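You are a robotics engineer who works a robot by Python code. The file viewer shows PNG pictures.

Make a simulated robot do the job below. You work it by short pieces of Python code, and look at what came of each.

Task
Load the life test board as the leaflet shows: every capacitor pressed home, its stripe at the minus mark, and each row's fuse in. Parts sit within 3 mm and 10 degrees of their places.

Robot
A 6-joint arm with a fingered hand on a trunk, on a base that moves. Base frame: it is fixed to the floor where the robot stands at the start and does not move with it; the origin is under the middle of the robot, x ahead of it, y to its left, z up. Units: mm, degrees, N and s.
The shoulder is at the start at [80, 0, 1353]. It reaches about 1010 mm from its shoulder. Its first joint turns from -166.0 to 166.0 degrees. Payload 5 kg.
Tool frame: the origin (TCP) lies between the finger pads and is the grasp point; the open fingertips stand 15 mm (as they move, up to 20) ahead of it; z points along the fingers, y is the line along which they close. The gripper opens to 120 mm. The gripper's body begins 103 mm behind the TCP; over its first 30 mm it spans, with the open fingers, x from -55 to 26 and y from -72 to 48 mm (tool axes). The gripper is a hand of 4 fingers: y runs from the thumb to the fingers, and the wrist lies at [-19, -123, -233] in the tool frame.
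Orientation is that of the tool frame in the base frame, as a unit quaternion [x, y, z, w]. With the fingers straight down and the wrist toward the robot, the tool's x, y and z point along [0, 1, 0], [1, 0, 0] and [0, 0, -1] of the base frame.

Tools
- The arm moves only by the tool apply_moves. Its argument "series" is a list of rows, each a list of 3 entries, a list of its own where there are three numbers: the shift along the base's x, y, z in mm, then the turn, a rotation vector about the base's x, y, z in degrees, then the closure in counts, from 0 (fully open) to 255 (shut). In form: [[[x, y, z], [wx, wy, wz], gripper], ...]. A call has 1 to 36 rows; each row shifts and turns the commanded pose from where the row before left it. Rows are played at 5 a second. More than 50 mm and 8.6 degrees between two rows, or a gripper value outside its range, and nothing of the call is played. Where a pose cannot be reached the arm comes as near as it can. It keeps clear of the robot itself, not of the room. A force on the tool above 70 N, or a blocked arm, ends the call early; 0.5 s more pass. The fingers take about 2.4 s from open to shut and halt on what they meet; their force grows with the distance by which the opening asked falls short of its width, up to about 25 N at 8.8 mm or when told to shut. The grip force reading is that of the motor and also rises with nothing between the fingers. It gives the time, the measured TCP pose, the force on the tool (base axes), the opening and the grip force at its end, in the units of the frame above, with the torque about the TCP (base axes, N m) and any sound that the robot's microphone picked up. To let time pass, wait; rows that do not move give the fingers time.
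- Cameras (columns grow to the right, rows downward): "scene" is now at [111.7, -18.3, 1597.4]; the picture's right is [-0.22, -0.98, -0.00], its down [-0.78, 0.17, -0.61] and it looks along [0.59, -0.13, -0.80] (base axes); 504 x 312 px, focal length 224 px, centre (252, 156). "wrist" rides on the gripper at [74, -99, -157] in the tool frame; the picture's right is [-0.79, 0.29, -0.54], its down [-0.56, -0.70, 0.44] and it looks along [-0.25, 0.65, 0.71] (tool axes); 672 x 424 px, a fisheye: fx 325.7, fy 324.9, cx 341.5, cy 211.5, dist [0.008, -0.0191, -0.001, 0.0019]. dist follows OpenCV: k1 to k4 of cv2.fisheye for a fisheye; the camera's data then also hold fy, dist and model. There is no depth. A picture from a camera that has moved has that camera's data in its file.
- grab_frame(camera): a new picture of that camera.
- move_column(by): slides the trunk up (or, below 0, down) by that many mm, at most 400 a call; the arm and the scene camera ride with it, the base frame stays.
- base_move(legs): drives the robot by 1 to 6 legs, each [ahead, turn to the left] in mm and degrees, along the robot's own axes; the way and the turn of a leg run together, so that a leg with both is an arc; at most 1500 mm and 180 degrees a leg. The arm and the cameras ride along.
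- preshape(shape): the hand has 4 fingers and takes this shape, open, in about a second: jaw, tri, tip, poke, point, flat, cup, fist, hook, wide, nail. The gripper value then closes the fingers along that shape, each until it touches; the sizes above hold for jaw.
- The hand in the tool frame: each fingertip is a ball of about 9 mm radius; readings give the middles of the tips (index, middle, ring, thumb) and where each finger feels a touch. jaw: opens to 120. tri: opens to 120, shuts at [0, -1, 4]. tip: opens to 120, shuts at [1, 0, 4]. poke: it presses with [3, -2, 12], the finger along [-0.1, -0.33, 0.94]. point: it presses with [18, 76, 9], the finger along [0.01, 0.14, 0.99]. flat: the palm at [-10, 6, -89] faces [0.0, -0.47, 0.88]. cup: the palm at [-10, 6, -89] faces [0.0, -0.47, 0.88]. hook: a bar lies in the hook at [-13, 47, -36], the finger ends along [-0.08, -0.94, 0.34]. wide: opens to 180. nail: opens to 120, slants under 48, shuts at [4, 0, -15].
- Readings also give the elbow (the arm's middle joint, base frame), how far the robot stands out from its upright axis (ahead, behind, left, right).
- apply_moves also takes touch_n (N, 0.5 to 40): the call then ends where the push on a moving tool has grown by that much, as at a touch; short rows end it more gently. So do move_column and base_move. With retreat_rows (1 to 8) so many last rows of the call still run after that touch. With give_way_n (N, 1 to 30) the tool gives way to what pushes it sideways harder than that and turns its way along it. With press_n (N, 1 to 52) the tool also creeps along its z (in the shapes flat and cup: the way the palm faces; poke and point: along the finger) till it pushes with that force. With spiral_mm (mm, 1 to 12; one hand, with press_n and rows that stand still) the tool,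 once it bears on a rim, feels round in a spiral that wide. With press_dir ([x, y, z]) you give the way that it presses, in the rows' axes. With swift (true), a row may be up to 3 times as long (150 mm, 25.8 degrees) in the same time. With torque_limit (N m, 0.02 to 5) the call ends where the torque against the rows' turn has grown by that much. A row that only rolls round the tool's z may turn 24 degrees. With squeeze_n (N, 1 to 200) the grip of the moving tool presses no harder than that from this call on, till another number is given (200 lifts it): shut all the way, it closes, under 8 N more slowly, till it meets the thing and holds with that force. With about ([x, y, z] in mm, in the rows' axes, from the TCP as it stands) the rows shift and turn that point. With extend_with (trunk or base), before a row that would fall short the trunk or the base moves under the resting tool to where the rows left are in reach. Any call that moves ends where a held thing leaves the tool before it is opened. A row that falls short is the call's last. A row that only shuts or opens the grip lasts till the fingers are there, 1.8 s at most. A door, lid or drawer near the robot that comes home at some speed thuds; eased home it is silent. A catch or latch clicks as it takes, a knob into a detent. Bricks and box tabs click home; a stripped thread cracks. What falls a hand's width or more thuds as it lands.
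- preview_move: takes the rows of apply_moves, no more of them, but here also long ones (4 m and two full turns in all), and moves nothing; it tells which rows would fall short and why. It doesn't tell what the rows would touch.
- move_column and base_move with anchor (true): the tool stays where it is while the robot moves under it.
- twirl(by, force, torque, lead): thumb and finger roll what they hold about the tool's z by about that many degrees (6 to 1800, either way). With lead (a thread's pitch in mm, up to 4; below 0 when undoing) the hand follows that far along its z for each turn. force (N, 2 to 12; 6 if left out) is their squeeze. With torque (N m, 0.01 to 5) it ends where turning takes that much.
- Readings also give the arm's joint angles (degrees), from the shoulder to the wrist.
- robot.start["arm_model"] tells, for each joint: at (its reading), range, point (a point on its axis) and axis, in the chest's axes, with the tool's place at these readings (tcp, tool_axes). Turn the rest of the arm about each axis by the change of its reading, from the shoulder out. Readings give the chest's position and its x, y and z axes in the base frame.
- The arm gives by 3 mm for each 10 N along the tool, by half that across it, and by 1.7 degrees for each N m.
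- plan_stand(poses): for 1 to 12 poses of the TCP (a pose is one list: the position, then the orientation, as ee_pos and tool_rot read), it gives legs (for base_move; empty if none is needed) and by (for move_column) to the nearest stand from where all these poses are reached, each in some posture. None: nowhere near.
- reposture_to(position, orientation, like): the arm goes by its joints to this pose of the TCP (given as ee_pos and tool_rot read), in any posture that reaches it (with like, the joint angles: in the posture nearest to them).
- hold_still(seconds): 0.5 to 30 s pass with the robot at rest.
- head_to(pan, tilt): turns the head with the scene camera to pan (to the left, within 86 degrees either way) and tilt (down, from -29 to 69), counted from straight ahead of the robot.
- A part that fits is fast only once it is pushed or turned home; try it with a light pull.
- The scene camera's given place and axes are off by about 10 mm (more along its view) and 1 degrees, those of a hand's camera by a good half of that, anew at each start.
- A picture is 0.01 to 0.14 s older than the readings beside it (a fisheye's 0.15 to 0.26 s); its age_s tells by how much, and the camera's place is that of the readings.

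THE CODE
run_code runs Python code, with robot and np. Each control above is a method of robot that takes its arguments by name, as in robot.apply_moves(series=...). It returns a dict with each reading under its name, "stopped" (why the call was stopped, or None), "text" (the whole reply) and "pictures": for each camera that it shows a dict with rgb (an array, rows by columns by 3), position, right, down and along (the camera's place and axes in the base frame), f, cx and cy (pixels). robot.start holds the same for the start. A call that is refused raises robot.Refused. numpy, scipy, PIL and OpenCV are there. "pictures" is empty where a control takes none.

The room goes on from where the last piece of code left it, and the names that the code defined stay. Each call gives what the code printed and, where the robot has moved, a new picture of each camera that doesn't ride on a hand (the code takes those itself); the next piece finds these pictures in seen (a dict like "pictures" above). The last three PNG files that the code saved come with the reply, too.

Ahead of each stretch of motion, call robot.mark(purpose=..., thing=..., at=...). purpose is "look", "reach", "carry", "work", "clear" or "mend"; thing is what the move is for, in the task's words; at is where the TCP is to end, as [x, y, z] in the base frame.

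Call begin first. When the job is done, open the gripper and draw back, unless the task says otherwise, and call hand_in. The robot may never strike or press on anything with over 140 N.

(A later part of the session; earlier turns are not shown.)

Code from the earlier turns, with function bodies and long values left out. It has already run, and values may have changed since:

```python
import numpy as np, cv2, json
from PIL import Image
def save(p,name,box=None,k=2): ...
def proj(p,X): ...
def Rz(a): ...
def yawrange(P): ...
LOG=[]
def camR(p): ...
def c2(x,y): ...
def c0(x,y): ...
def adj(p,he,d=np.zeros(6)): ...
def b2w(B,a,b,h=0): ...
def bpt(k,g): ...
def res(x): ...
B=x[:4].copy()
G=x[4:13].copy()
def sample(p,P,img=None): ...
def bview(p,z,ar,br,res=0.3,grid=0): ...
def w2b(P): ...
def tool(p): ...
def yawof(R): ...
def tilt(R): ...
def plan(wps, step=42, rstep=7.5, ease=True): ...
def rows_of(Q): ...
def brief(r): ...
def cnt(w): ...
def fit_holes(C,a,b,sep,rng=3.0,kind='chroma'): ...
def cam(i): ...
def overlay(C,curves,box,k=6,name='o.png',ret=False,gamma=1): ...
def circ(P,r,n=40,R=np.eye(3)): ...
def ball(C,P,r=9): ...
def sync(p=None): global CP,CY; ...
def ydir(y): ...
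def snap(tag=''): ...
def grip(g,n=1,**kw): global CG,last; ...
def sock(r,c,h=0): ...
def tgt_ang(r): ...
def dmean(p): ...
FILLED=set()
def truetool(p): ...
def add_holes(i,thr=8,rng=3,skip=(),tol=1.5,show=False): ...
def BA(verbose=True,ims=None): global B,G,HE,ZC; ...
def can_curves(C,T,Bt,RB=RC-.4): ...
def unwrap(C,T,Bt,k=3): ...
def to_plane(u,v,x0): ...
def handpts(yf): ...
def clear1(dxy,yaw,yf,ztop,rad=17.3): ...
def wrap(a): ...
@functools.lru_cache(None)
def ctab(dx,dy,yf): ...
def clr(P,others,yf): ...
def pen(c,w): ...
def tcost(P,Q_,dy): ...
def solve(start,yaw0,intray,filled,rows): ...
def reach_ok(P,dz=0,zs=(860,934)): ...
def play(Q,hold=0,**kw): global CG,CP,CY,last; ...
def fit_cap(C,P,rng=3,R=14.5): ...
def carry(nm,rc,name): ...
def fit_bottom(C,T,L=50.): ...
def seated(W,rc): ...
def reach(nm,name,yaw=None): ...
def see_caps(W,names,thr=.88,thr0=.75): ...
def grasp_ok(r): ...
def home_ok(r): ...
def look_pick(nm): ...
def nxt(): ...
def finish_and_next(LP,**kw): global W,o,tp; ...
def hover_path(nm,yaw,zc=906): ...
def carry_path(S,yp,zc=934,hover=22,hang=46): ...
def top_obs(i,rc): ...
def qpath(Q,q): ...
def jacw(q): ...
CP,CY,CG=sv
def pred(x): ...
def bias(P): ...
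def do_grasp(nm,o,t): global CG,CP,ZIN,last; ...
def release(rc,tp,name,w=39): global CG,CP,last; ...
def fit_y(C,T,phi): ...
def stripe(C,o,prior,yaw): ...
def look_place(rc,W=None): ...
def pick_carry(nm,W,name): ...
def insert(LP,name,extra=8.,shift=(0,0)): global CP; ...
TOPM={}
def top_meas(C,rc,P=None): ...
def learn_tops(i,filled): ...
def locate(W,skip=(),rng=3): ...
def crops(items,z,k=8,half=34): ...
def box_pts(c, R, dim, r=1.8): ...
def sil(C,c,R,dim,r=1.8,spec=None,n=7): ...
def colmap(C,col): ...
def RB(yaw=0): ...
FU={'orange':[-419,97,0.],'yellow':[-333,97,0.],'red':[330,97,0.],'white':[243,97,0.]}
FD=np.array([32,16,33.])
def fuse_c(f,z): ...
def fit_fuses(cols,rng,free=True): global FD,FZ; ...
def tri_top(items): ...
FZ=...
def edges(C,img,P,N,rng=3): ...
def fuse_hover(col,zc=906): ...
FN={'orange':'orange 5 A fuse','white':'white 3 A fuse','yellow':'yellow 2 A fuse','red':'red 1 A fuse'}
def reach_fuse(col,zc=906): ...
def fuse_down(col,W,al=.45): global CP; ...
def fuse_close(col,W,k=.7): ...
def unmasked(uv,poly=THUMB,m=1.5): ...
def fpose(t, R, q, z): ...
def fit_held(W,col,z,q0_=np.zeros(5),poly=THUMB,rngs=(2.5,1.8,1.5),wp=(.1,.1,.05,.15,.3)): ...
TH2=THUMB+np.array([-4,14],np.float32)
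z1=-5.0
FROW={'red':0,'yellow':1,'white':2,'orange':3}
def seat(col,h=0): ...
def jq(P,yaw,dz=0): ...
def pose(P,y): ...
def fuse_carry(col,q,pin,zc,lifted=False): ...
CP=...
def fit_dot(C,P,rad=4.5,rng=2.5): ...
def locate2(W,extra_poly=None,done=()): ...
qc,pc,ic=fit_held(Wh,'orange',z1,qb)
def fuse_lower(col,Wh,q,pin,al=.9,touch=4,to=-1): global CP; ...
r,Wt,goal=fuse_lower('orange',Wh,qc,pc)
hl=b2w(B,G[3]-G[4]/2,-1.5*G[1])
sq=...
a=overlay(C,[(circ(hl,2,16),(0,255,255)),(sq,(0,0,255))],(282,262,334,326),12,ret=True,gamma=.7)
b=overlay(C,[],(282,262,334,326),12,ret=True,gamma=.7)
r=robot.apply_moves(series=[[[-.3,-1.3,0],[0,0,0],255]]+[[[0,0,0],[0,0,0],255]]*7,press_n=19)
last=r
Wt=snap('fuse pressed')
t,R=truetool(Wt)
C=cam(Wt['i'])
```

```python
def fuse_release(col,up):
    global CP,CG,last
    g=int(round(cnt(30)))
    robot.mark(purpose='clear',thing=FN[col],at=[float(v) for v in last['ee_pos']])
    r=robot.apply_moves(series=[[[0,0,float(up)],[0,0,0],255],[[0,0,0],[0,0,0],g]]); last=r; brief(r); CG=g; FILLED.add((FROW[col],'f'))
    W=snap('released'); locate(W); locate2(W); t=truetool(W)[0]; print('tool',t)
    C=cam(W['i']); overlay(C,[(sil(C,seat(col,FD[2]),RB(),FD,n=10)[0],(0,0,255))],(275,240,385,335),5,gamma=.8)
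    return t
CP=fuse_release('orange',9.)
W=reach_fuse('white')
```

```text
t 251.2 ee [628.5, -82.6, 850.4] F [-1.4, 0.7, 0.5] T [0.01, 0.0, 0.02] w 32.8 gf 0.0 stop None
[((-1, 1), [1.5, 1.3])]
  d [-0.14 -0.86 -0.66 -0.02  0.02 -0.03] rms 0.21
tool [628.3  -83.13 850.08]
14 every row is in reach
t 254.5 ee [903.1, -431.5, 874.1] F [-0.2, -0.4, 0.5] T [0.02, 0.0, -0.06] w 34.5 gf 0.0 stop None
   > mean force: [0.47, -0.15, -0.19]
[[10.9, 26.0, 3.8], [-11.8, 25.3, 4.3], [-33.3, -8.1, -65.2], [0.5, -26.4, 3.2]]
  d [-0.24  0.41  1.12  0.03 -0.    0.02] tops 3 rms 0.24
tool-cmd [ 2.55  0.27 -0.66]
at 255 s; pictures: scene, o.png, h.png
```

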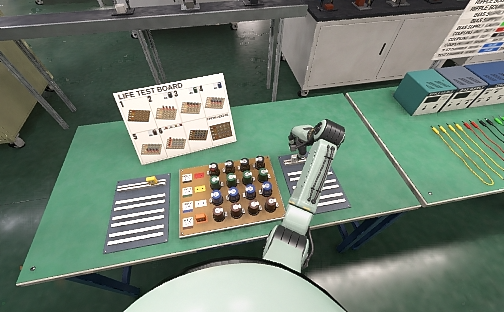

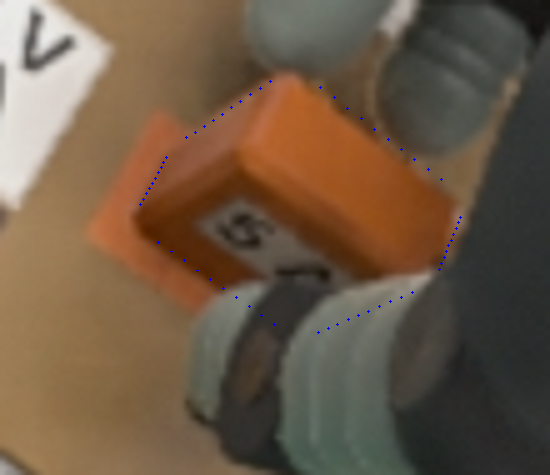

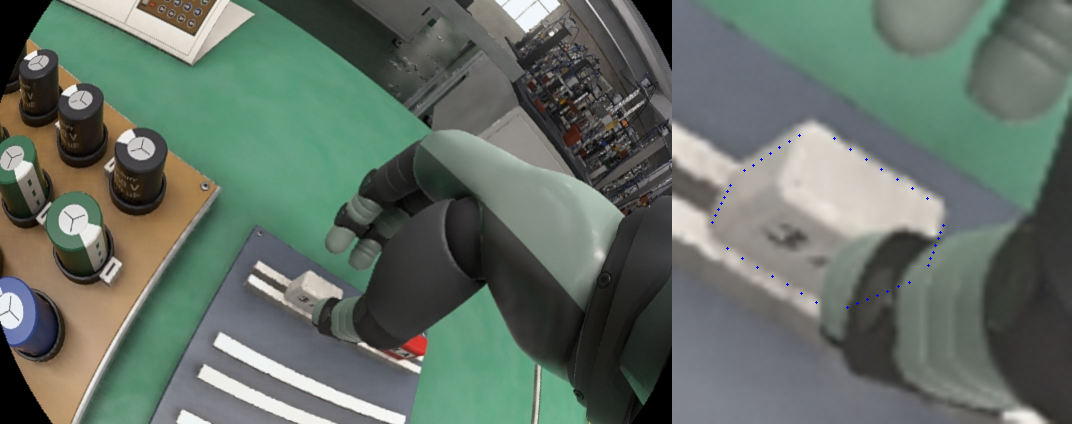

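```python
FU['white'][2]=0
W=fuse_down('white',W,al=.55)
t,R=truetool(W);print('fuse in tool',R.T@(fuse_c(FU['white'],FZ)-t))
r,Wc=fuse_close('white',W)
t,R=truetool(Wc);h=R.T@(fuse_c(FU['white'],FZ)-t);print('fuse in tool',h); z1=.5*h[2]+.5*-5
def colmap(C,col):
    I=C['rgb'].astype(np.float32);R_,G_,B_=I[...,0],I[...,1],I[...,2];s=I.sum(-1)/3+25
    if col=='orange' or col=='red': return (R_-G_)/s*100 if col=='red' else (R_-.5*G_-.5*B_)/s*100
    if col=='yellow': return (np.minimum(R_,G_)-B_)/s*100
    return I.min(-1)
qb,pb,ib=fit_held(Wc,'white',z1); Image.fromarray(ib).save('o.png')
```

```text
t 255.8 ee [899.4, -431.7, 848.0] F [0.0, 0.0, -0.1] T [0.0, 0.02, -0.01] w 34.5 gf 0.1 stop None
   > mean force: [0.19, 0.01, 0.09]
  d [ 0.18  0.53  1.83  0.03 -0.01  0.02] tops 2 rms 0.26
fuse in tool [-0.41  0.89 -5.05]
t 257.9 ee [899.6, -431.7, 848.3] F [0.9, -1.3, 0.3] T [-0.02, 0.02, -0.04] w 13.7 gf 25.0 stop None
   > mean force: [0.33, 0.3, 0.24]
   > touch: [[10.8, 8.3, 4.0], [-10.9, 8.0, 3.2], -, [0.0, -8.0, 2.8]]
[[11.1, 14.2, 4.3], [-11.0, 13.6, 4.8], [-32.9, -8.5, -70.8], [-0.2, -14.9, 2.4]]
  d [ 0.36  0.42  1.78  0.03 -0.02  0.01] tops 2 rms 0.25
fuse in tool [-0.19  0.5  -4.76]
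white closed fuse q [ 0.97  1.67 -2.52 -8.09 -1.06] pins in tool [ 0.43 -4.51 38.37] n 34 res 0.22
at 258 s; pictures: scene, o.png
```

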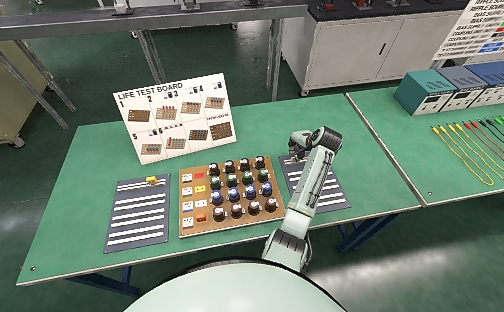

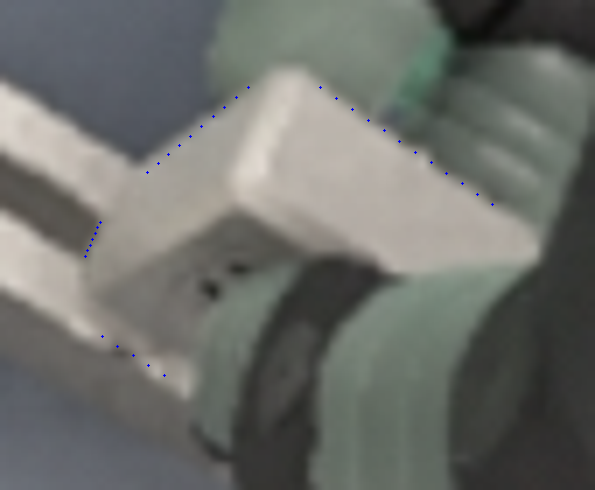

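```python
qb=np.array([0,.5,-1.2,0,0]);pb=np.array([0,.5,38.7])
Wh=fuse_carry('white',qb,pb,930)
locate2(Wh)
C=cam(Wh['i']);t,R=truetool(Wh)
ia=overlay(C,[(sil(C,*fpose(t,R,qb,z1),FD,n=10)[0],(255,0,0))],(290,245,375,315),7,ret=True,gamma=.8)
qc,pc,ic=fit_held(Wh,'white',z1,qb)
Image.fromarray(np.hstack([ia,ic])).save('o.png'); save(Wh,'w.png',(100,80,480,424),2)
print('tool-cmd',t-CP,'pins-seat',t+R@pc-seat('white'),'yaw',yawof(R)+qc[2]-B[3])
```

```text
15 every row is in reach
t 261.6 ee [683.8, -72.8, 876.5] F [0.4, -0.2, -0.2] T [-0.01, 0.05, 0.0] w 12.4 gf 24.6 stop None
   > mean force: [-0.1, -0.04, -0.44]
   > touch: [[10.9, 8.3, 4.6], [-10.5, 8.2, 3.1], -, [-0.1, -8.1, 2.9]]
[[11.1, 14.2, 4.3], [-11.0, 13.6, 4.8], [-32.9, -4.7, -77.8], [-0.2, -14.9, 2.4]]
  d [ 0.17 -0.79  0.68 -0.01 -0.01 -0.  ] tops 1 rms 0.07
tool-cmd [-3.61 -3.93  1.71]
[((0, 'f', -1), [-0.6, -0.6]), ((2, 'f', -1), [-0.0, -0.5]), ((3, 0), [-0.0, 0.1])]
  d [-0.3  -0.27  1.42  0.   -0.03  0.01] rms 0.27
white hover seat q [ 0.8   1.29 -0.58 -0.54 -0.45] pins in tool [ 0.46  0.88 38.81] n 29 res 0.09
tool-cmd [-4.02 -3.33  2.48] pins-seat [-3.71 -2.78 14.36] yaw 0.5800048284540527
at 262 s; pictures: scene, o.png, w.png
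```

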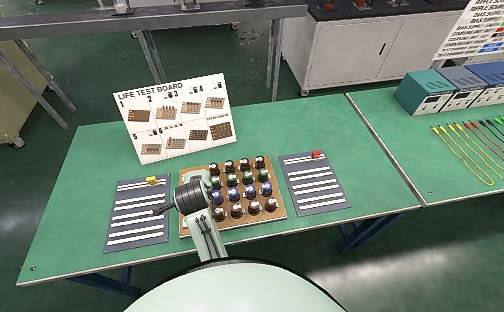

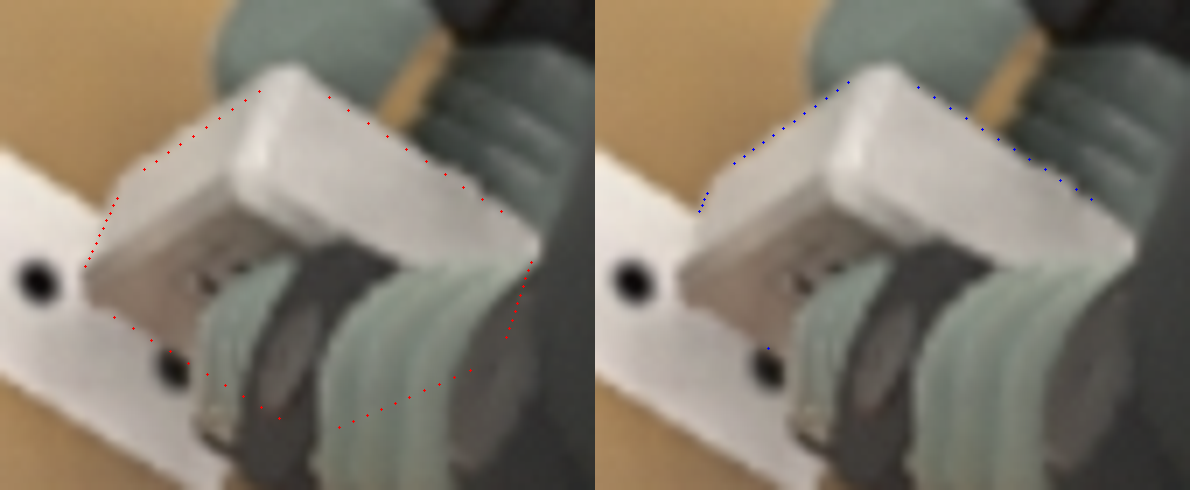

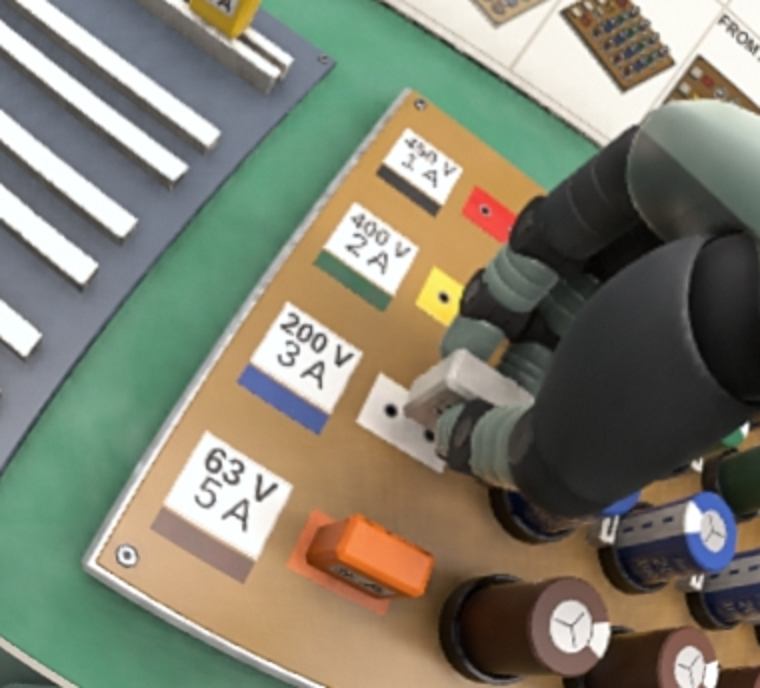

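```python
def fuse_aim(col,Wh,q,pin,al=.7,h=17.5):
    global CP
    t,R=truetool(Wh); CP=CP+al*(t-CP); y=CY+(B[3]-(yawof(R)+q[2]))
    goal=seat(col)-Rz(y-CY)@R@np.r_[pin[:2],0]; goal[2]=B[2]+FD[2]+z1+h
    robot.mark(purpose='work',thing=FN[col],at=[float(v) for v in goal-[0,0,h]])
    r=play(np.array([np.r_[CP,CY,255],np.r_[goal[:2],(CP[2]+goal[2])/2,y,255],np.r_[goal,y,255]]),hold=3)
    W=snap('aim'); locate(W,skip=[(FROW[col],'f')]); locate2(W); t,R=truetool(W)
    print('tool-cmd',t-CP,'pins-seat',t+R@pin-seat(col),'yaw',yawof(R)+q[2]-B[3]); return W
pc=np.array([.5,1.0,38.8])
Wa=fuse_aim('white',Wh,qc,pc)
```

```text
t 262.7 ee [687.2, -68.9, 869.2] F [-0.6, 0.5, 0.2] T [0.0, 0.04, 0.01] w 12.4 gf 25.7 stop None
   > mean force: [0.5, -0.09, -0.23]
   > touch: [[11.2, 7.6, 4.0], [-11.3, 8.6, 4.1], -, [-0.2, -8.2, 3.1]]
  d [ 0.26  0.68  0.15  0.   -0.    0.  ] tops 1 rms 0.03
[((-1, 1), [0.8, 0.0]), ((3, 0), [-0.0, -0.0])]
  d [ 0.24  0.66 -0.   -0.01  0.02  0.03] rms 0.33
tool-cmd [ 0.04  0.06 -1.54] pins-seat [0.03 0.13 5.98] yaw 0.1668591598809961
at 263 s; pictures: scene
```

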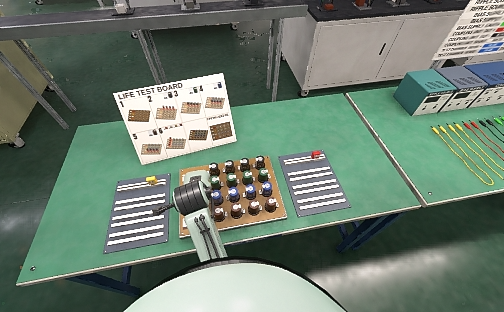

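```python
def fuse_press(col,Wa,pin,extra=10.,al=.5):
    global CP
    t,R=truetool(Wa); CP=CP+al*(t-CP); goal=seat(col)-R@np.r_[pin[:2],0]; goal[2]=B[2]+FD[2]+z1
    n=int(np.ceil((CP[2]-goal[2]+extra)/2.7)); zs=np.linspace(CP[2],goal[2]-extra,n+1)[1:]
    Q=np.array([np.r_[CP,CY,255]]+[np.r_[goal[:2],z,CY,255] for z in zs])
    robot.mark(purpose='work',thing=FN[col],at=[float(v) for v in goal])
    r=play(Q,touch_n=25,hold=3); W=snap('fuse pressed'); locate(W,skip=[(FROW[col],'f')]); locate2(W); t,R=truetool(W); print('tool-goal',t-goal)
    C=cam(W['i']); overlay(C,[(sil(C,seat(col,FD[2]),RB(),FD,n=10)[0],(0,0,255))],(275,240,385,335),5,gamma=.8)
    return home_ok(r) and t[2]-goal[2]<1.2,t
ok,tp=fuse_press('white',Wa,pc); print(ok)
if ok:
    up=tp[2]-CP[2]+.3; t=fuse_release('white',up); CP=CP+[0,0,up]
    W=reach_fuse('yellow',zc=893)
```

```text
t 265.5 ee [689.3, -68.3, 850.8] F [-1.1, -4.1, 16.8] T [0.0, 0.02, 0.0] w 12.6 gf 25.1 stop None
   > mean force: [-1.69, -3.16, 16.66]
   > touch: [[11.7, 7.9, 3.5], [-10.7, 6.3, 4.1], -, [-0.3, -8.5, 3.5]]
   > heard: snap
  d [ 0.51 -0.97  0.8  -0.01 -0.   -0.01] tops 1 rms 0.02
[((-1, -1), [0.1, -0.3]), ((3, 0), [-0.0, 0.1])]
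  d [ 0.41 -0.68  1.04 -0.01 -0.   -0.01] rms 0.21
tool-goal [ 1.3   1.39 -1.96]
True
t 267.3 ee [687.9, -66.3, 852.4] F [-0.9, -0.3, 0.8] T [-0.01, -0.01, 0.0] w 28.9 gf 0.2 stop None
  d [-0.35  0.38  1.05  0.    0.    0.  ] tops 1 rms 0.02
[((-1, 1), [2.1, 0.2]), ((3, 0), [0.0, -0.0])]
  d [-0.33  0.26  0.63 -0.03  0.07  0.05] rms 0.76
tool [688.07 -66.64 850.67]
8 every row is in reach
t 269.4 ee [774.4, 138.1, 875.9] F [-0.8, -0.4, 0.4] T [-0.01, -0.02, -0.04] w 31.3 gf 0.0 stop None
   > mean force: [0.07, -0.14, -0.12]
[[10.8, 24.6, 4.6], [-10.8, 24.4, 5.8], [-33.0, -7.9, -66.0], [-0.6, -27.8, 5.1]]
holes 90 1 of 1 [-0.53  0.36]
  d [ 0.02 -0.67  0.8  -0.01  0.01 -0.02] tops 0 rms 0.02
tool-cmd [3.13 3.54 0.08]
at 269 s; pictures: scene, o.png, h.png
```

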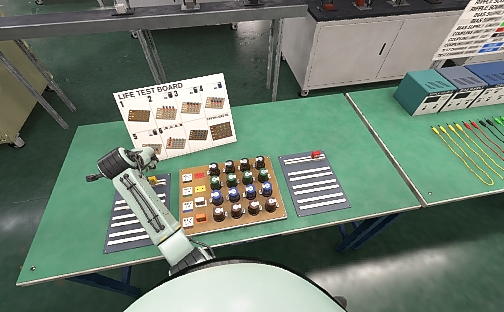

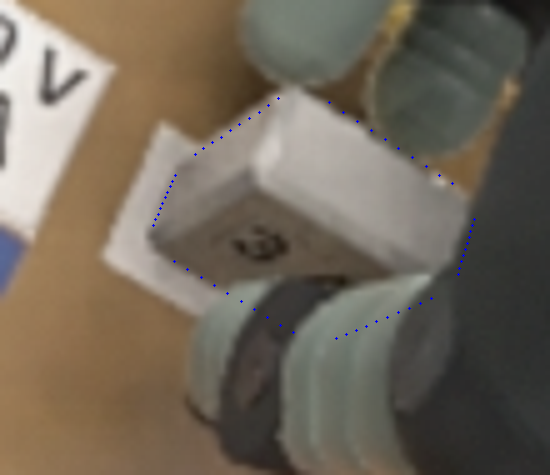

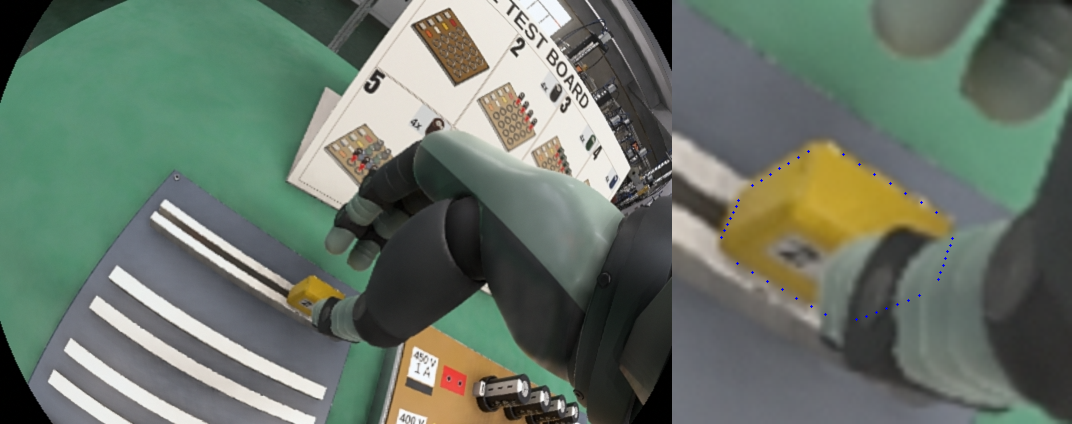

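```python
FU['yellow'][2]=0
def get_fuse(col,W,al,zc):
    global z1
    W=fuse_down(col,W,al=al)
    t,R=truetool(W);h=R.T@(fuse_c(FU[col],FZ)-t);print('fuse in tool',h)
    qa,pa,ia=fit_held(W,col,h[2],[h[0],h[1],0,0,0],poly=TH2,wp=(.1,.1,.5,1,1))
    P=CP+.8*(R@np.array([qa[0]-.5,qa[1]-.8,0]))
    r=play(np.array([np.r_[CP,CY,CG],np.r_[P,CY,CG],np.r_[P,CY,255]]),hold=2); print(r['fingertips'])
    Wc=snap('closed fuse'); locate(Wc)
    t,R=truetool(Wc);h=R.T@(fuse_c(FU[col],FZ)-t);print('fuse in tool',h); z1=.6*h[2]+.4*-5
    qb,pb,ib=fit_held(Wc,col,z1); Image.fromarray(ib).save('o.png')
    l=[x for x in r['text'].split('\n') if x.startswith('touch')]
    if not(l and l[0].count('[')==4) or abs(qb[3])>4 or abs(qb[2])>9: print('check the grip'); return None
    Wh=fuse_carry(col,qb,pb,zc)
    if Wh is None: return None
    locate2(Wh); t,R=truetool(Wh); qc,pc,ic=fit_held(Wh,col,z1,qb)
    Image.fromarray(np.hstack([ib,ic])).save('o.png'); save(Wh,'w.png',(100,80,480,424),1.6)
    print('tool-cmd',t-CP,'pins-seat',t+R@pc-seat(col),'yaw',yawof(R)+qc[2]-B[3])
    return Wh,qc,pc
out=get_fuse('yellow',W,.7,890)
```

```text
t 270.7 ee [768.9, 134.6, 847.3] F [-0.1, -0.3, 0.7] T [-0.02, 0.0, 0.0] w 31.3 gf 0.1 stop None
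   > mean force: [0.03, 0.11, -0.3]
holes 91 1 of 1 [-1.03 -0.78]
  d [ 0.82 -0.74  0.8  -0.02 -0.02  0.01] tops 0 rms 0.07
fuse in tool [-0.95  1.62 -5.82]
yellow at fuse q [-0.29  1.82 -0.28  0.06 -0.02] pins in tool [-0.3   1.86 37.87] n 42 res 0.06
t 272.6 ee [769.4, 135.2, 847.6] F [0.2, 0.7, 1.3] T [-0.02, -0.05, 0.02] w 10.8 gf 25.0 stop None
   > mean force: [0.43, 0.38, 0.42]
   > touch: [[10.7, 7.9, 5.2], [-9.9, 8.3, 4.6], -, [0.9, -7.4, 2.7]]
[[11.2, 14.7, 5.5], [-11.4, 13.5, 5.2], [-32.6, -8.8, -70.6], [0.1, -15.1, 3.1]]
holes 92 1 of 1 [0.57 0.12]
  d [-0.26 -0.04 -0.44  0.01  0.    0.  ] tops 0 rms 0.02
fuse in tool [-1.27  0.81 -5.67]
yellow closed fuse q [-0.2   0.56 -2.46  0.43  1.19] pins in tool [ 0.7   0.93 38.28] n 41 res 0.13
8 every row is in reach
t 274.8 ee [745.0, -55.2, 873.7] F [-0.3, -0.4, -0.5] T [0.03, -0.01, 0.03] w 10.3 gf 25.1 stop None
   > mean force: [-0.18, -0.08, -0.07]
   > touch: [[10.8, 8.6, 3.6], [-11.2, 8.5, 5.1], -, [0.4, -7.7, 2.7]]
[[11.1, 13.8, 3.9], [-11.4, 13.5, 5.2], [-33.2, -5.2, -78.5], [0.1, -15.1, 3.1]]
  d [ 0.02 -0.63  0.43 -0.01 -0.   -0.  ] tops 1 rms 0.04
tool-cmd [-2.62  0.6  -1.03]
[((-1, 1), [1.7, 0.1]), ((2, 0), [-0.0, 0.0])]
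  d [-0.06 -0.71 -0.03 -0.04  0.05  0.05] rms 0.9
yellow hover seat q [-0.76  0.29 -1.73  1.23  1.83] pins in tool [ 0.6   1.27 38.26] n 31 res 0.07
tool-cmd [-2.8   0.53 -1.58] pins-seat [-2.57  0.35 10.85] yaw 0.7902644467558666
at 275 s; pictures: scene, o.png, w.png
```

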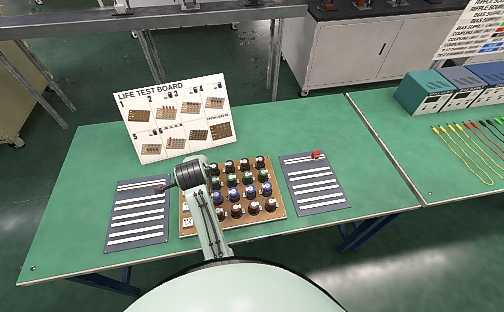

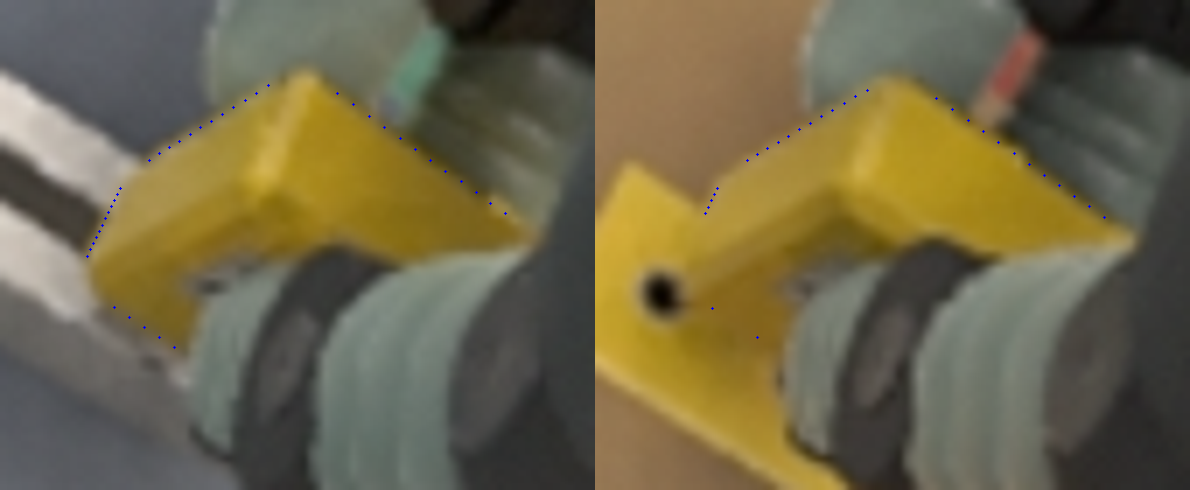

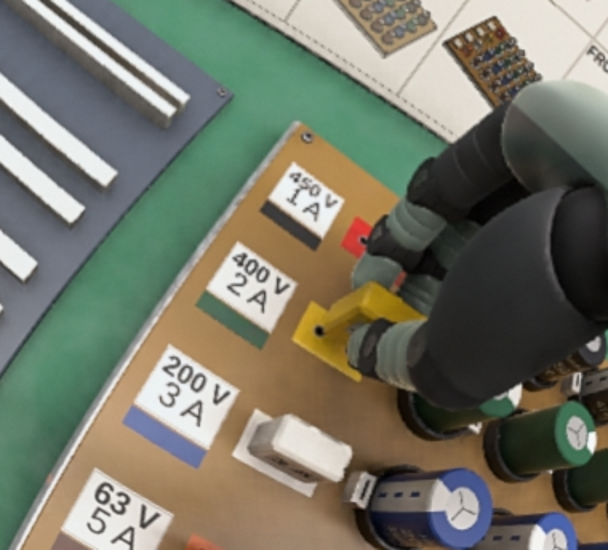

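```python
Wh,qc,pc=out; pc=np.array([.4,.9,38.3]); qc=np.array([-.4,.4,-2.1,0,0])
G_fix=True
_bpt=bpt
def bpt(k,g):
    p=_bpt(k,g); return (p[0]+.3,p[1]+1.5,p[2]) if k==('s',-1,1) else p
locate2(Wh); C=cam(Wh['i']); X=b2w(B,G[3]-G[4]/2,.5*G[1]); print(fit_dot(C,X,rad=3.8)[0]-X)
def seat_fuse(col,Wh,qc,pc):
    Wa=fuse_aim(col,Wh,qc,pc,al=.65); t,R=truetool(Wa); e=(t+R@pc-seat(col))[:2]
    if np.linalg.norm(e)>1.8: print('aim off',e); return False,Wa
    return fuse_press(col,Wa,pc)
ok,tp=seat_fuse('yellow',Wh,qc,pc); print(ok)
if ok:
    up=tp[2]-CP[2]+.3; t=fuse_release('yellow',up); CP=CP+[0,0,up]
    W=reach_fuse('red')
```

```text
[((-1, 1), [-0.8, -0.1]), ((2, 0), [-0.4, 0.3])]
  d [ 0.04 -0.66  0.35 -0.01  0.    0.  ] rms 0.09
[-0.07  0.32  0.  ]
t 275.9 ee [748.1, -55.8, 871.1] F [-0.8, 0.1, -0.1] T [-0.01, -0.03, 0.02] w 9.8 gf 24.3 stop None
   > mean force: [0.0, -0.2, 0.04]
   > touch: [[11.2, 8.1, 4.9], [-13.0, 6.9, 3.8], -, [0.3, -8.0, 3.5]]
  d [-0.75  0.03  0.59 -0.    0.01 -0.01] tops 1 rms 0.08
[((2, 0), [0.0, 0.0])]
  d [-0.73  0.04  0.59 -0.    0.01 -0.01] rms 0.09
tool-cmd [ 0.4  -0.73  0.52] pins-seat [ 0.25 -0.86  8.01] yaw 0.2901178141062477
t 278.9 ee [749.7, -53.9, 850.5] F [-1.6, 1.1, 13.9] T [-0.05, 0.06, -0.01] w 10.5 gf 24.8 stop None
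   > mean force: [-2.34, 1.98, 13.51]
   > touch: [[11.3, 8.9, 3.8], [-13.3, 6.1, 3.7], -, [-1.5, -9.2, 3.5]]
   > heard: snap
  d [ 0.86 -0.78  0.39 -0.01  0.   -0.01] tops 1 rms 0.0
[((-1, 1), [-0.3, 0.4]), ((2, 0), [-0.0, 0.0])]
  d [ 1.05 -0.99  0.22 -0.   -0.01 -0.03] rms 0.25
tool-goal [ 1.1   1.4  -1.98]
True
t 280.5 ee [747.0, -55.1, 851.5] F [0.5, -0.5, 0.2] T [0.0, 0.02, -0.01] w 31.1 gf 0.0 stop None
  d [-0.28  0.29  0.67  0.   -0.    0.  ] tops 1 rms 0.02
[((2, 0), [-0.0, -0.0])]
  d [-0.29  0.29  0.67  0.   -0.    0.  ] rms 0.02
tool [747.5  -55.17 850.78]
15 every row is in reach
t 284.2 ee [921.2, -521.0, 874.9] F [-0.3, 0.5, -0.1] T [-0.01, 0.0, 0.01] w 32.6 gf 0.2 stop None
   > mean force: [0.13, -0.33, -0.32]
[[10.5, 25.9, 5.1], [-10.9, 25.6, 3.5], [-32.7, -8.3, -64.9], [-0.5, -25.9, 2.8]]
  d [-0.37  0.46  0.5   0.03 -0.01  0.  ] tops 1 rms 0.09
tool-cmd [ 1.3  -2.27  0.27]
at 284 s; pictures: scene, o.png, h.png
```

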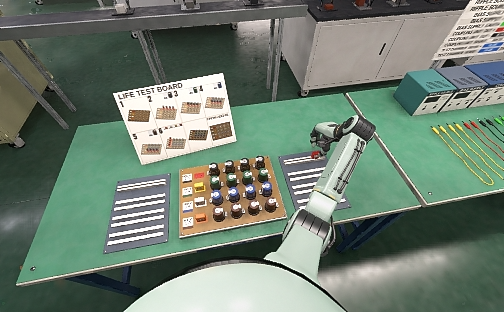

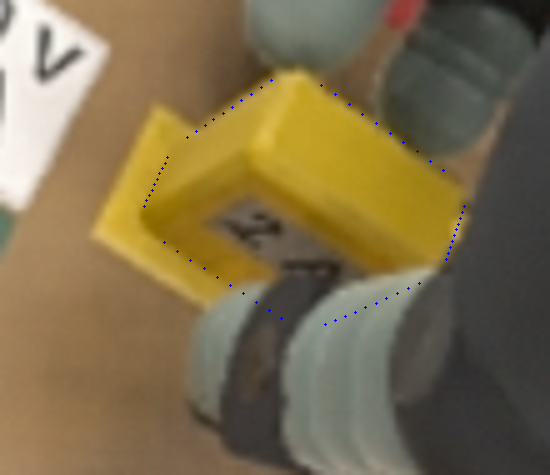

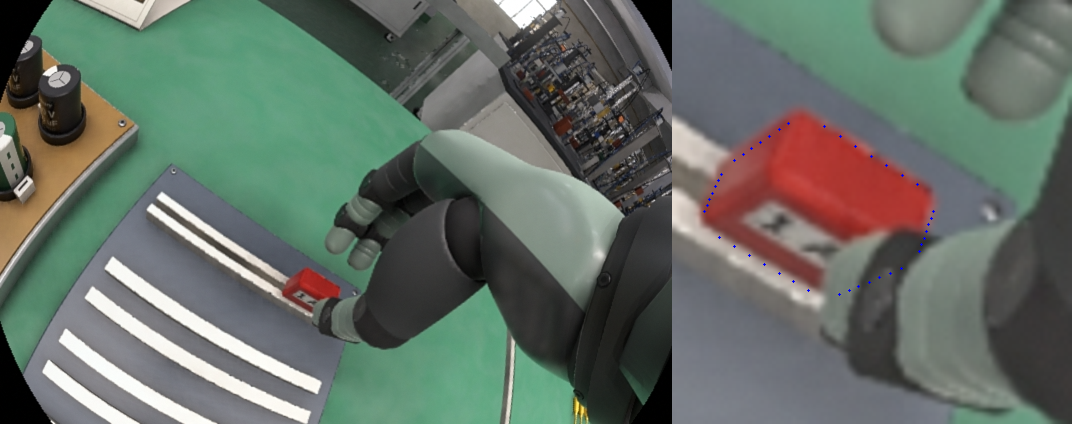

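```python
FU['red'][2]=0
out=get_fuse('red',W,.65,930)
```

```text
t 285.5 ee [921.1, -518.8, 849.4] F [0.0, 0.1, -0.4] T [0.01, -0.01, 0.0] w 32.6 gf 0.0 stop None
   > mean force: [-0.23, -0.14, -0.21]
  d [-0.32  0.52  1.76  0.03  0.    0.02] tops 1 rms 0.0
fuse in tool [-0.54 -0.13 -4.1 ]
red at fuse q [-0.36  0.09 -0.31  0.12 -0.09] pins in tool [-0.43  0.19 39.59] n 42 res 0.12
t 287.8 ee [919.9, -518.6, 848.9] F [-0.9, -0.7, 0.9] T [0.03, 0.03, 0.0] w 10.6 gf 24.7 stop None
   > mean force: [-0.01, -0.14, 0.47]
   > touch: [[10.7, 6.8, 5.0], [-10.6, 8.2, 4.4], -, [0.5, -8.6, 3.1]]
[[10.6, 14.2, 4.9], [-11.7, 13.9, 4.2], [-33.8, -6.9, -75.5], [0.0, -15.1, 4.0]]
  d [-0.23 -0.06  1.04  0.02 -0.    0.  ] tops 1 rms 0.05
fuse in tool [-0.34  0.26 -4.64]
red closed fuse q [ 0.15  0.54  0.87 -0.7  -1.03] pins in tool [-0.65  0.02 38.9 ] n 40 res 0.11
17 every row is in reach
t 291.7 ee [809.0, -38.9, 874.4] F [-0.1, -0.3, 0.0] T [0.0, 0.01, 0.0] w 10.5 gf 25.2 stop None
   > mean force: [0.11, 0.38, -0.15]
   > touch: [[10.7, 7.5, 5.3], [-11.2, 8.8, 3.5], -, [0.6, -8.7, 2.9]]
[[10.6, 14.2, 4.9], [-11.7, 13.9, 4.2], [-33.2, -4.7, -78.6], [0.0, -15.1, 4.0]]
  d [-0.13 -0.78  1.06 -0.01  0.01 -0.01] tops 1 rms 0.05
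tool-cmd [-0.17  1.74 -1.35]
[((0, 'f', -1), [-0.0, 0.2]), ((1, 0), [0.0, 0.0])]
  d [-0.   -1.    0.87 -0.01  0.   -0.01] rms 0.13
red hover seat q [ 0.31  0.69  0.71  0.52 -2.45] pins in tool [-1.55  1.11 38.87] n 35 res 0.13
tool-cmd [-0.04  1.49 -1.54] pins-seat [ 1.25  0.91 10.29] yaw -0.05281105981010725
at 292 s; pictures: scene, o.png, w.png
```

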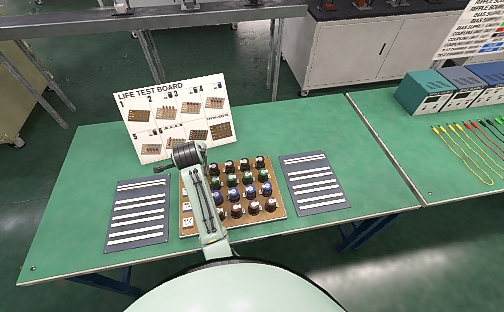

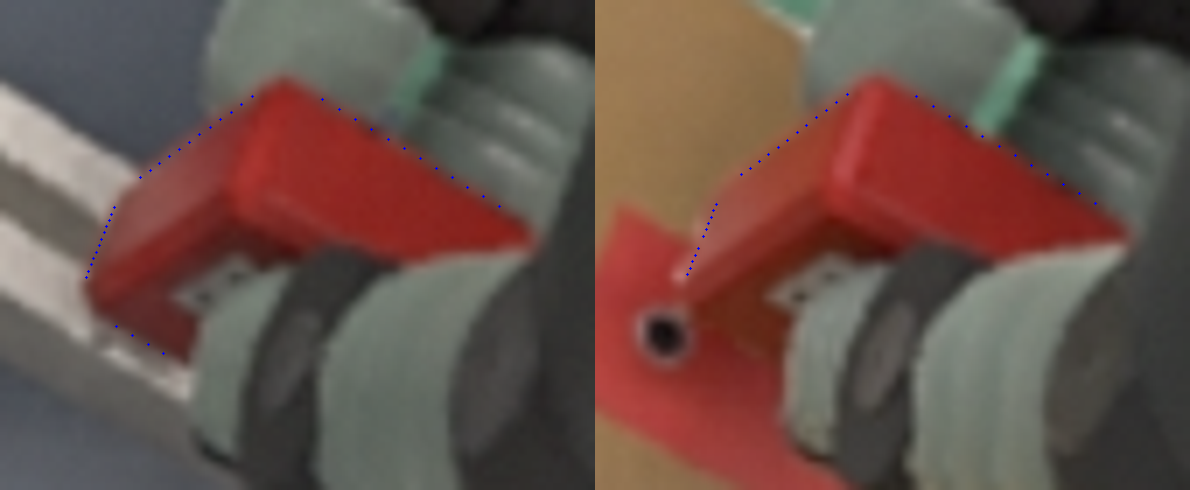

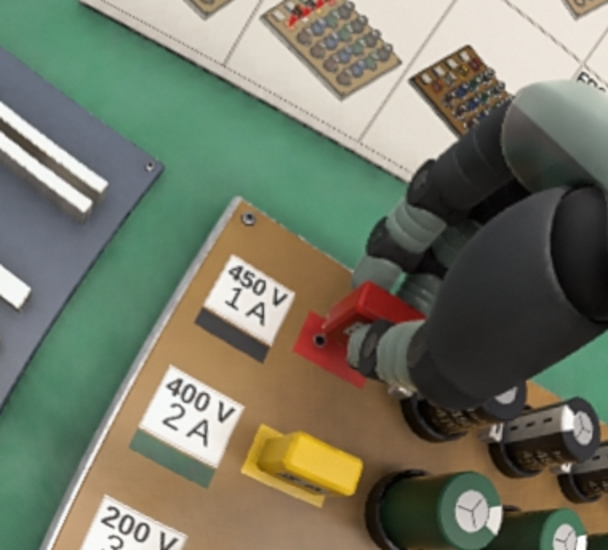

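```python
Wh,qc,pc=out; pc=np.array([-.3,.3,38.9])
ok,tp=fuse_press('red',Wh,pc,al=.65); print(ok)
```

```text
t 294.9 ee [810.1, -41.7, 850.8] F [-1.1, -0.4, 12.9] T [0.05, 0.02, 0.01] w 11.2 gf 25.1 stop None
   > mean force: [-1.61, -0.87, 13.21]
   > touch: [[11.2, 7.3, 4.6], [-10.6, 8.9, 4.0], -, [0.8, -8.3, 4.0]]
   > heard: snap
  d [ 0.57 -0.44  0.59 -0.   -0.    0.  ] tops 1 rms 0.02
[((-1, 1), [-0.5, -0.5]), ((1, 0), [-0.0, 0.0])]
  d [ 0.46 -0.08  1.06  0.02 -0.02 -0.01] rms 0.34
tool-goal [ 1.12 -0.07 -2.24]
True
at 295 s; pictures: scene, o.png
```

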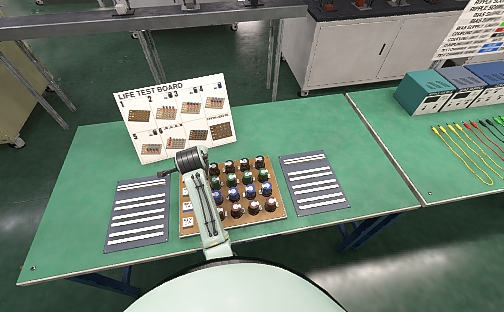

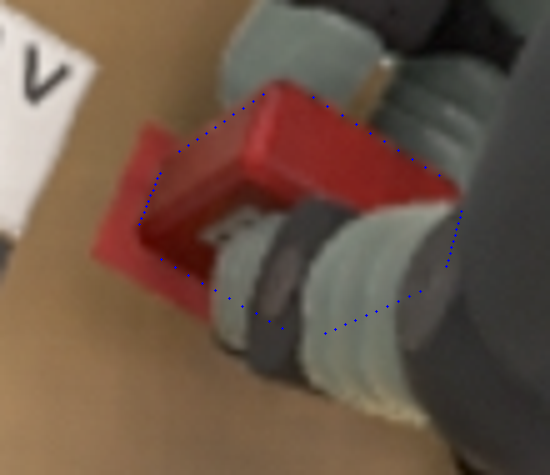

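```python
up=tp[2]-CP[2]+.3; t=fuse_release('red',up); CP=CP+[0,0,up]
E=b2w(B,185,-5);E[2]=985
Q=plan([(np.r_[CP[:2],895],CY,CG),(np.r_[CP[:2]+(E-CP)[:2]*.12,935],CY,CG),(CP+(E-CP)*[.7,.7,.97],CY,0),(E,CY,0)],step=42)
pv=robot.preview_move(series=rows_of(Q))['text'];print(pv.split('\n')[0])
if pv.startswith('every row'):
    robot.mark(purpose='clear',thing='life test board',at=[float(v) for v in E])
    r=play(Q,hold=4); W=snap('final'); locate(W); locate2(W); save(W,'w.png',(0,20,400,424),3)
    C=cam(W['i'])
    for r_ in range(4):
        for c_ in range(4):
            o_=fit_cap(C,sock(r_,c_,50)); v=np.array(list(TOPM.get((r_,c_),{0:[np.nan]*3}).values()))
            print((r_,c_),(o_[0]-sock(r_,c_,50))[:2],round(wrap(o_[1]-tgt_ang(r_)),1),round(o_[2],2),'| earlier',len(v),np.median(v,0))
```

```text
t 296.6 ee [809.2, -39.6, 853.9] F [0.1, -0.5, -0.3] T [0.0, -0.01, 0.0] w 31.4 gf 0.1 stop None
  d [0.26 0.15 0.93 0.01 0.   0.  ] tops 1 rms 0.02
[((-1, 1), [-0.0, 0.4]), ((1, 0), [0.0, -0.0])]
  d [ 0.4  -0.09  0.7   0.   -0.   -0.01] rms 0.17
tool [809.03 -39.67 852.43]
every row is in reach
t 299.7 ee [786.9, -390.6, 984.9] F [0.4, -0.1, 0.7] T [-0.01, 0.03, 0.0] w 113.9 gf 0.0 stop None
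   > mean force: [-0.15, -0.33, -0.28]
  d [-0.54 -0.52  1.84  0.02  0.01  0.09] tops 11 rms 0.5
Traceback (most recent call last):
  File "code68", line 32, in locate
    if nh>=3 or nh+nt>=5: learn_tops(i,[rc for rc in FILLED if rc not in skip])
                          ~~~~~~~~~~^^^^^^^^^^^^^^^^^^^^^^^^^^^^^^^^^^^^^^^^^^^
  File "code68", line 12, in learn_tops
    o=top_meas(C,rc)
  File "code68", line 4, in top_meas
    P=sock(*rc,50) if P is None else P; uv=proj(C,P); d=P-C['position']
      ~~~~^^^^^^^^
  File "code17", line 2, in sock
    def sock(r,c,h=0): return b2w(B,(c-1.5)*G[0],(1.5-r)*G[1],h)
                                     ~^~~~
TypeError: unsupported operand type(s) for -: 'str' and 'float'
at 300 s; pictures: scene, o.png
```

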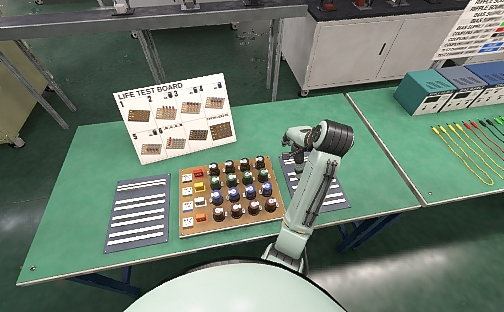

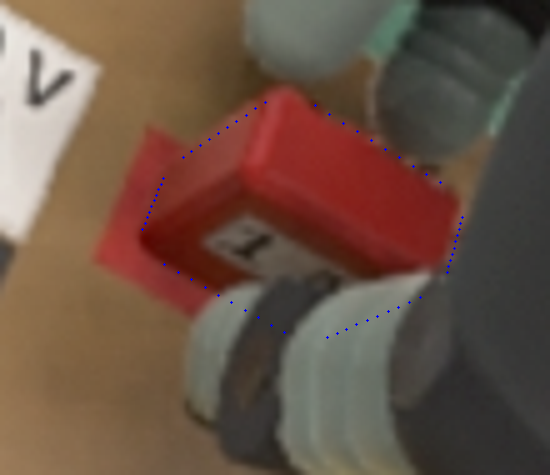

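```python
W=LOG[-1]; C=cam(W['i']); save(W,'w.png',(0,20,400,424),3)
for r_ in range(4):
    for c_ in range(4):
        o_=fit_cap(C,sock(r_,c_,50)); v=np.array(list(TOPM.get((r_,c_),{0:[np.nan]*3}).values()))
        print((r_,c_),(o_[0]-sock(r_,c_,50))[:2],round(wrap(o_[1]-tgt_ang(r_)),1),round(o_[2],2),'| earlier',len(v),np.median(v,0))
cur=[(sil(C,seat(col,FD[2]),RB(),FD,n=6)[0],(0,0,255)) for col in FROW]
uv=proj(C,np.array([seat(c,17) for c in FROW]));lo=np.maximum(uv.min(0).astype(int)-25,0);hi=uv.max(0).astype(int)+25
a=overlay(C,cur,(int(lo[0]),int(lo[1]),int(hi[0]),int(hi[1])),5,'o.png')
best=[LOG[i] for i in (8,11,19,36)]
Image.fromarray(np.hstack([np.array(Image.fromarray(LOG[36]['rgb'][0:90,135:250]).resize((805,630),Image.BICUBIC)),np.array(Image.fromarray(LOG[11]['rgb'][0:105,200:330]).resize((780,630),Image.BICUBIC))])).save('l.png')
```

```text
(0, 0) [ 0.18 -2.01] -2.2 0.96 | earlier 13 [ 0.18 -2.09 -2.42]
(0, 1) [ 0.47 -0.88] -2.1 0.96 | earlier 17 [ 0.33 -0.94 -1.77]
(0, 2) [-0.1  -0.38] -1.5 0.95 | earlier 8 [-0.14 -0.02 -0.7 ]
(0, 3) [-0.08 -0.17] -0.9 0.95 | earlier 2 [0.1  0.26 1.17]
(1, 0) [-0.1   0.95] 0.7 0.95 | earlier 9 [-0.15  0.8   1.96]
(1, 1) [-0.28  0.35] 1.2 0.96 | earlier 11 [-0.39  0.55  1.33]
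(1, 2) [-0.49  1.25] 1.7 0.96 | earlier 3 [-0.59  1.34  1.45]
(1, 3) [-0.14  0.66] 0.9 0.96 | earlier 1 [-0.33  0.01  3.29]
(2, 0) [-0.02 -0.56] 0.0 0.96 | earlier 8 [ 0.   -0.33 -0.25]
(2, 1) [-0.45  0.38] -0.6 0.97 | earlier 5 [-0.39  0.47  0.56]
(2, 2) [ 0.03 -0.2 ] -0.7 0.97 | earlier 1 [nan nan nan]
(2, 3) [ 0.24 -0.  ] -1.3 0.97 | earlier 3 [ 0.42 -0.53 -1.78]
(3, 0) [-12.07  -9.53] 55.0 0.89 | earlier 2 [-0.13 -0.36  0.59]
(3, 1) [0.87 1.25] 0.7 0.97 | earlier 1 [0.87 1.25 0.74]
(3, 2) [-0.17 -0.24] 0.7 0.97 | earlier 1 [nan nan nan]
(3, 3) [-0.21  0.27] 0.6 0.97 | earlier 2 [-0.23  0.08  1.59]
at 300 s; pictures: w.png, o.png, l.png
```

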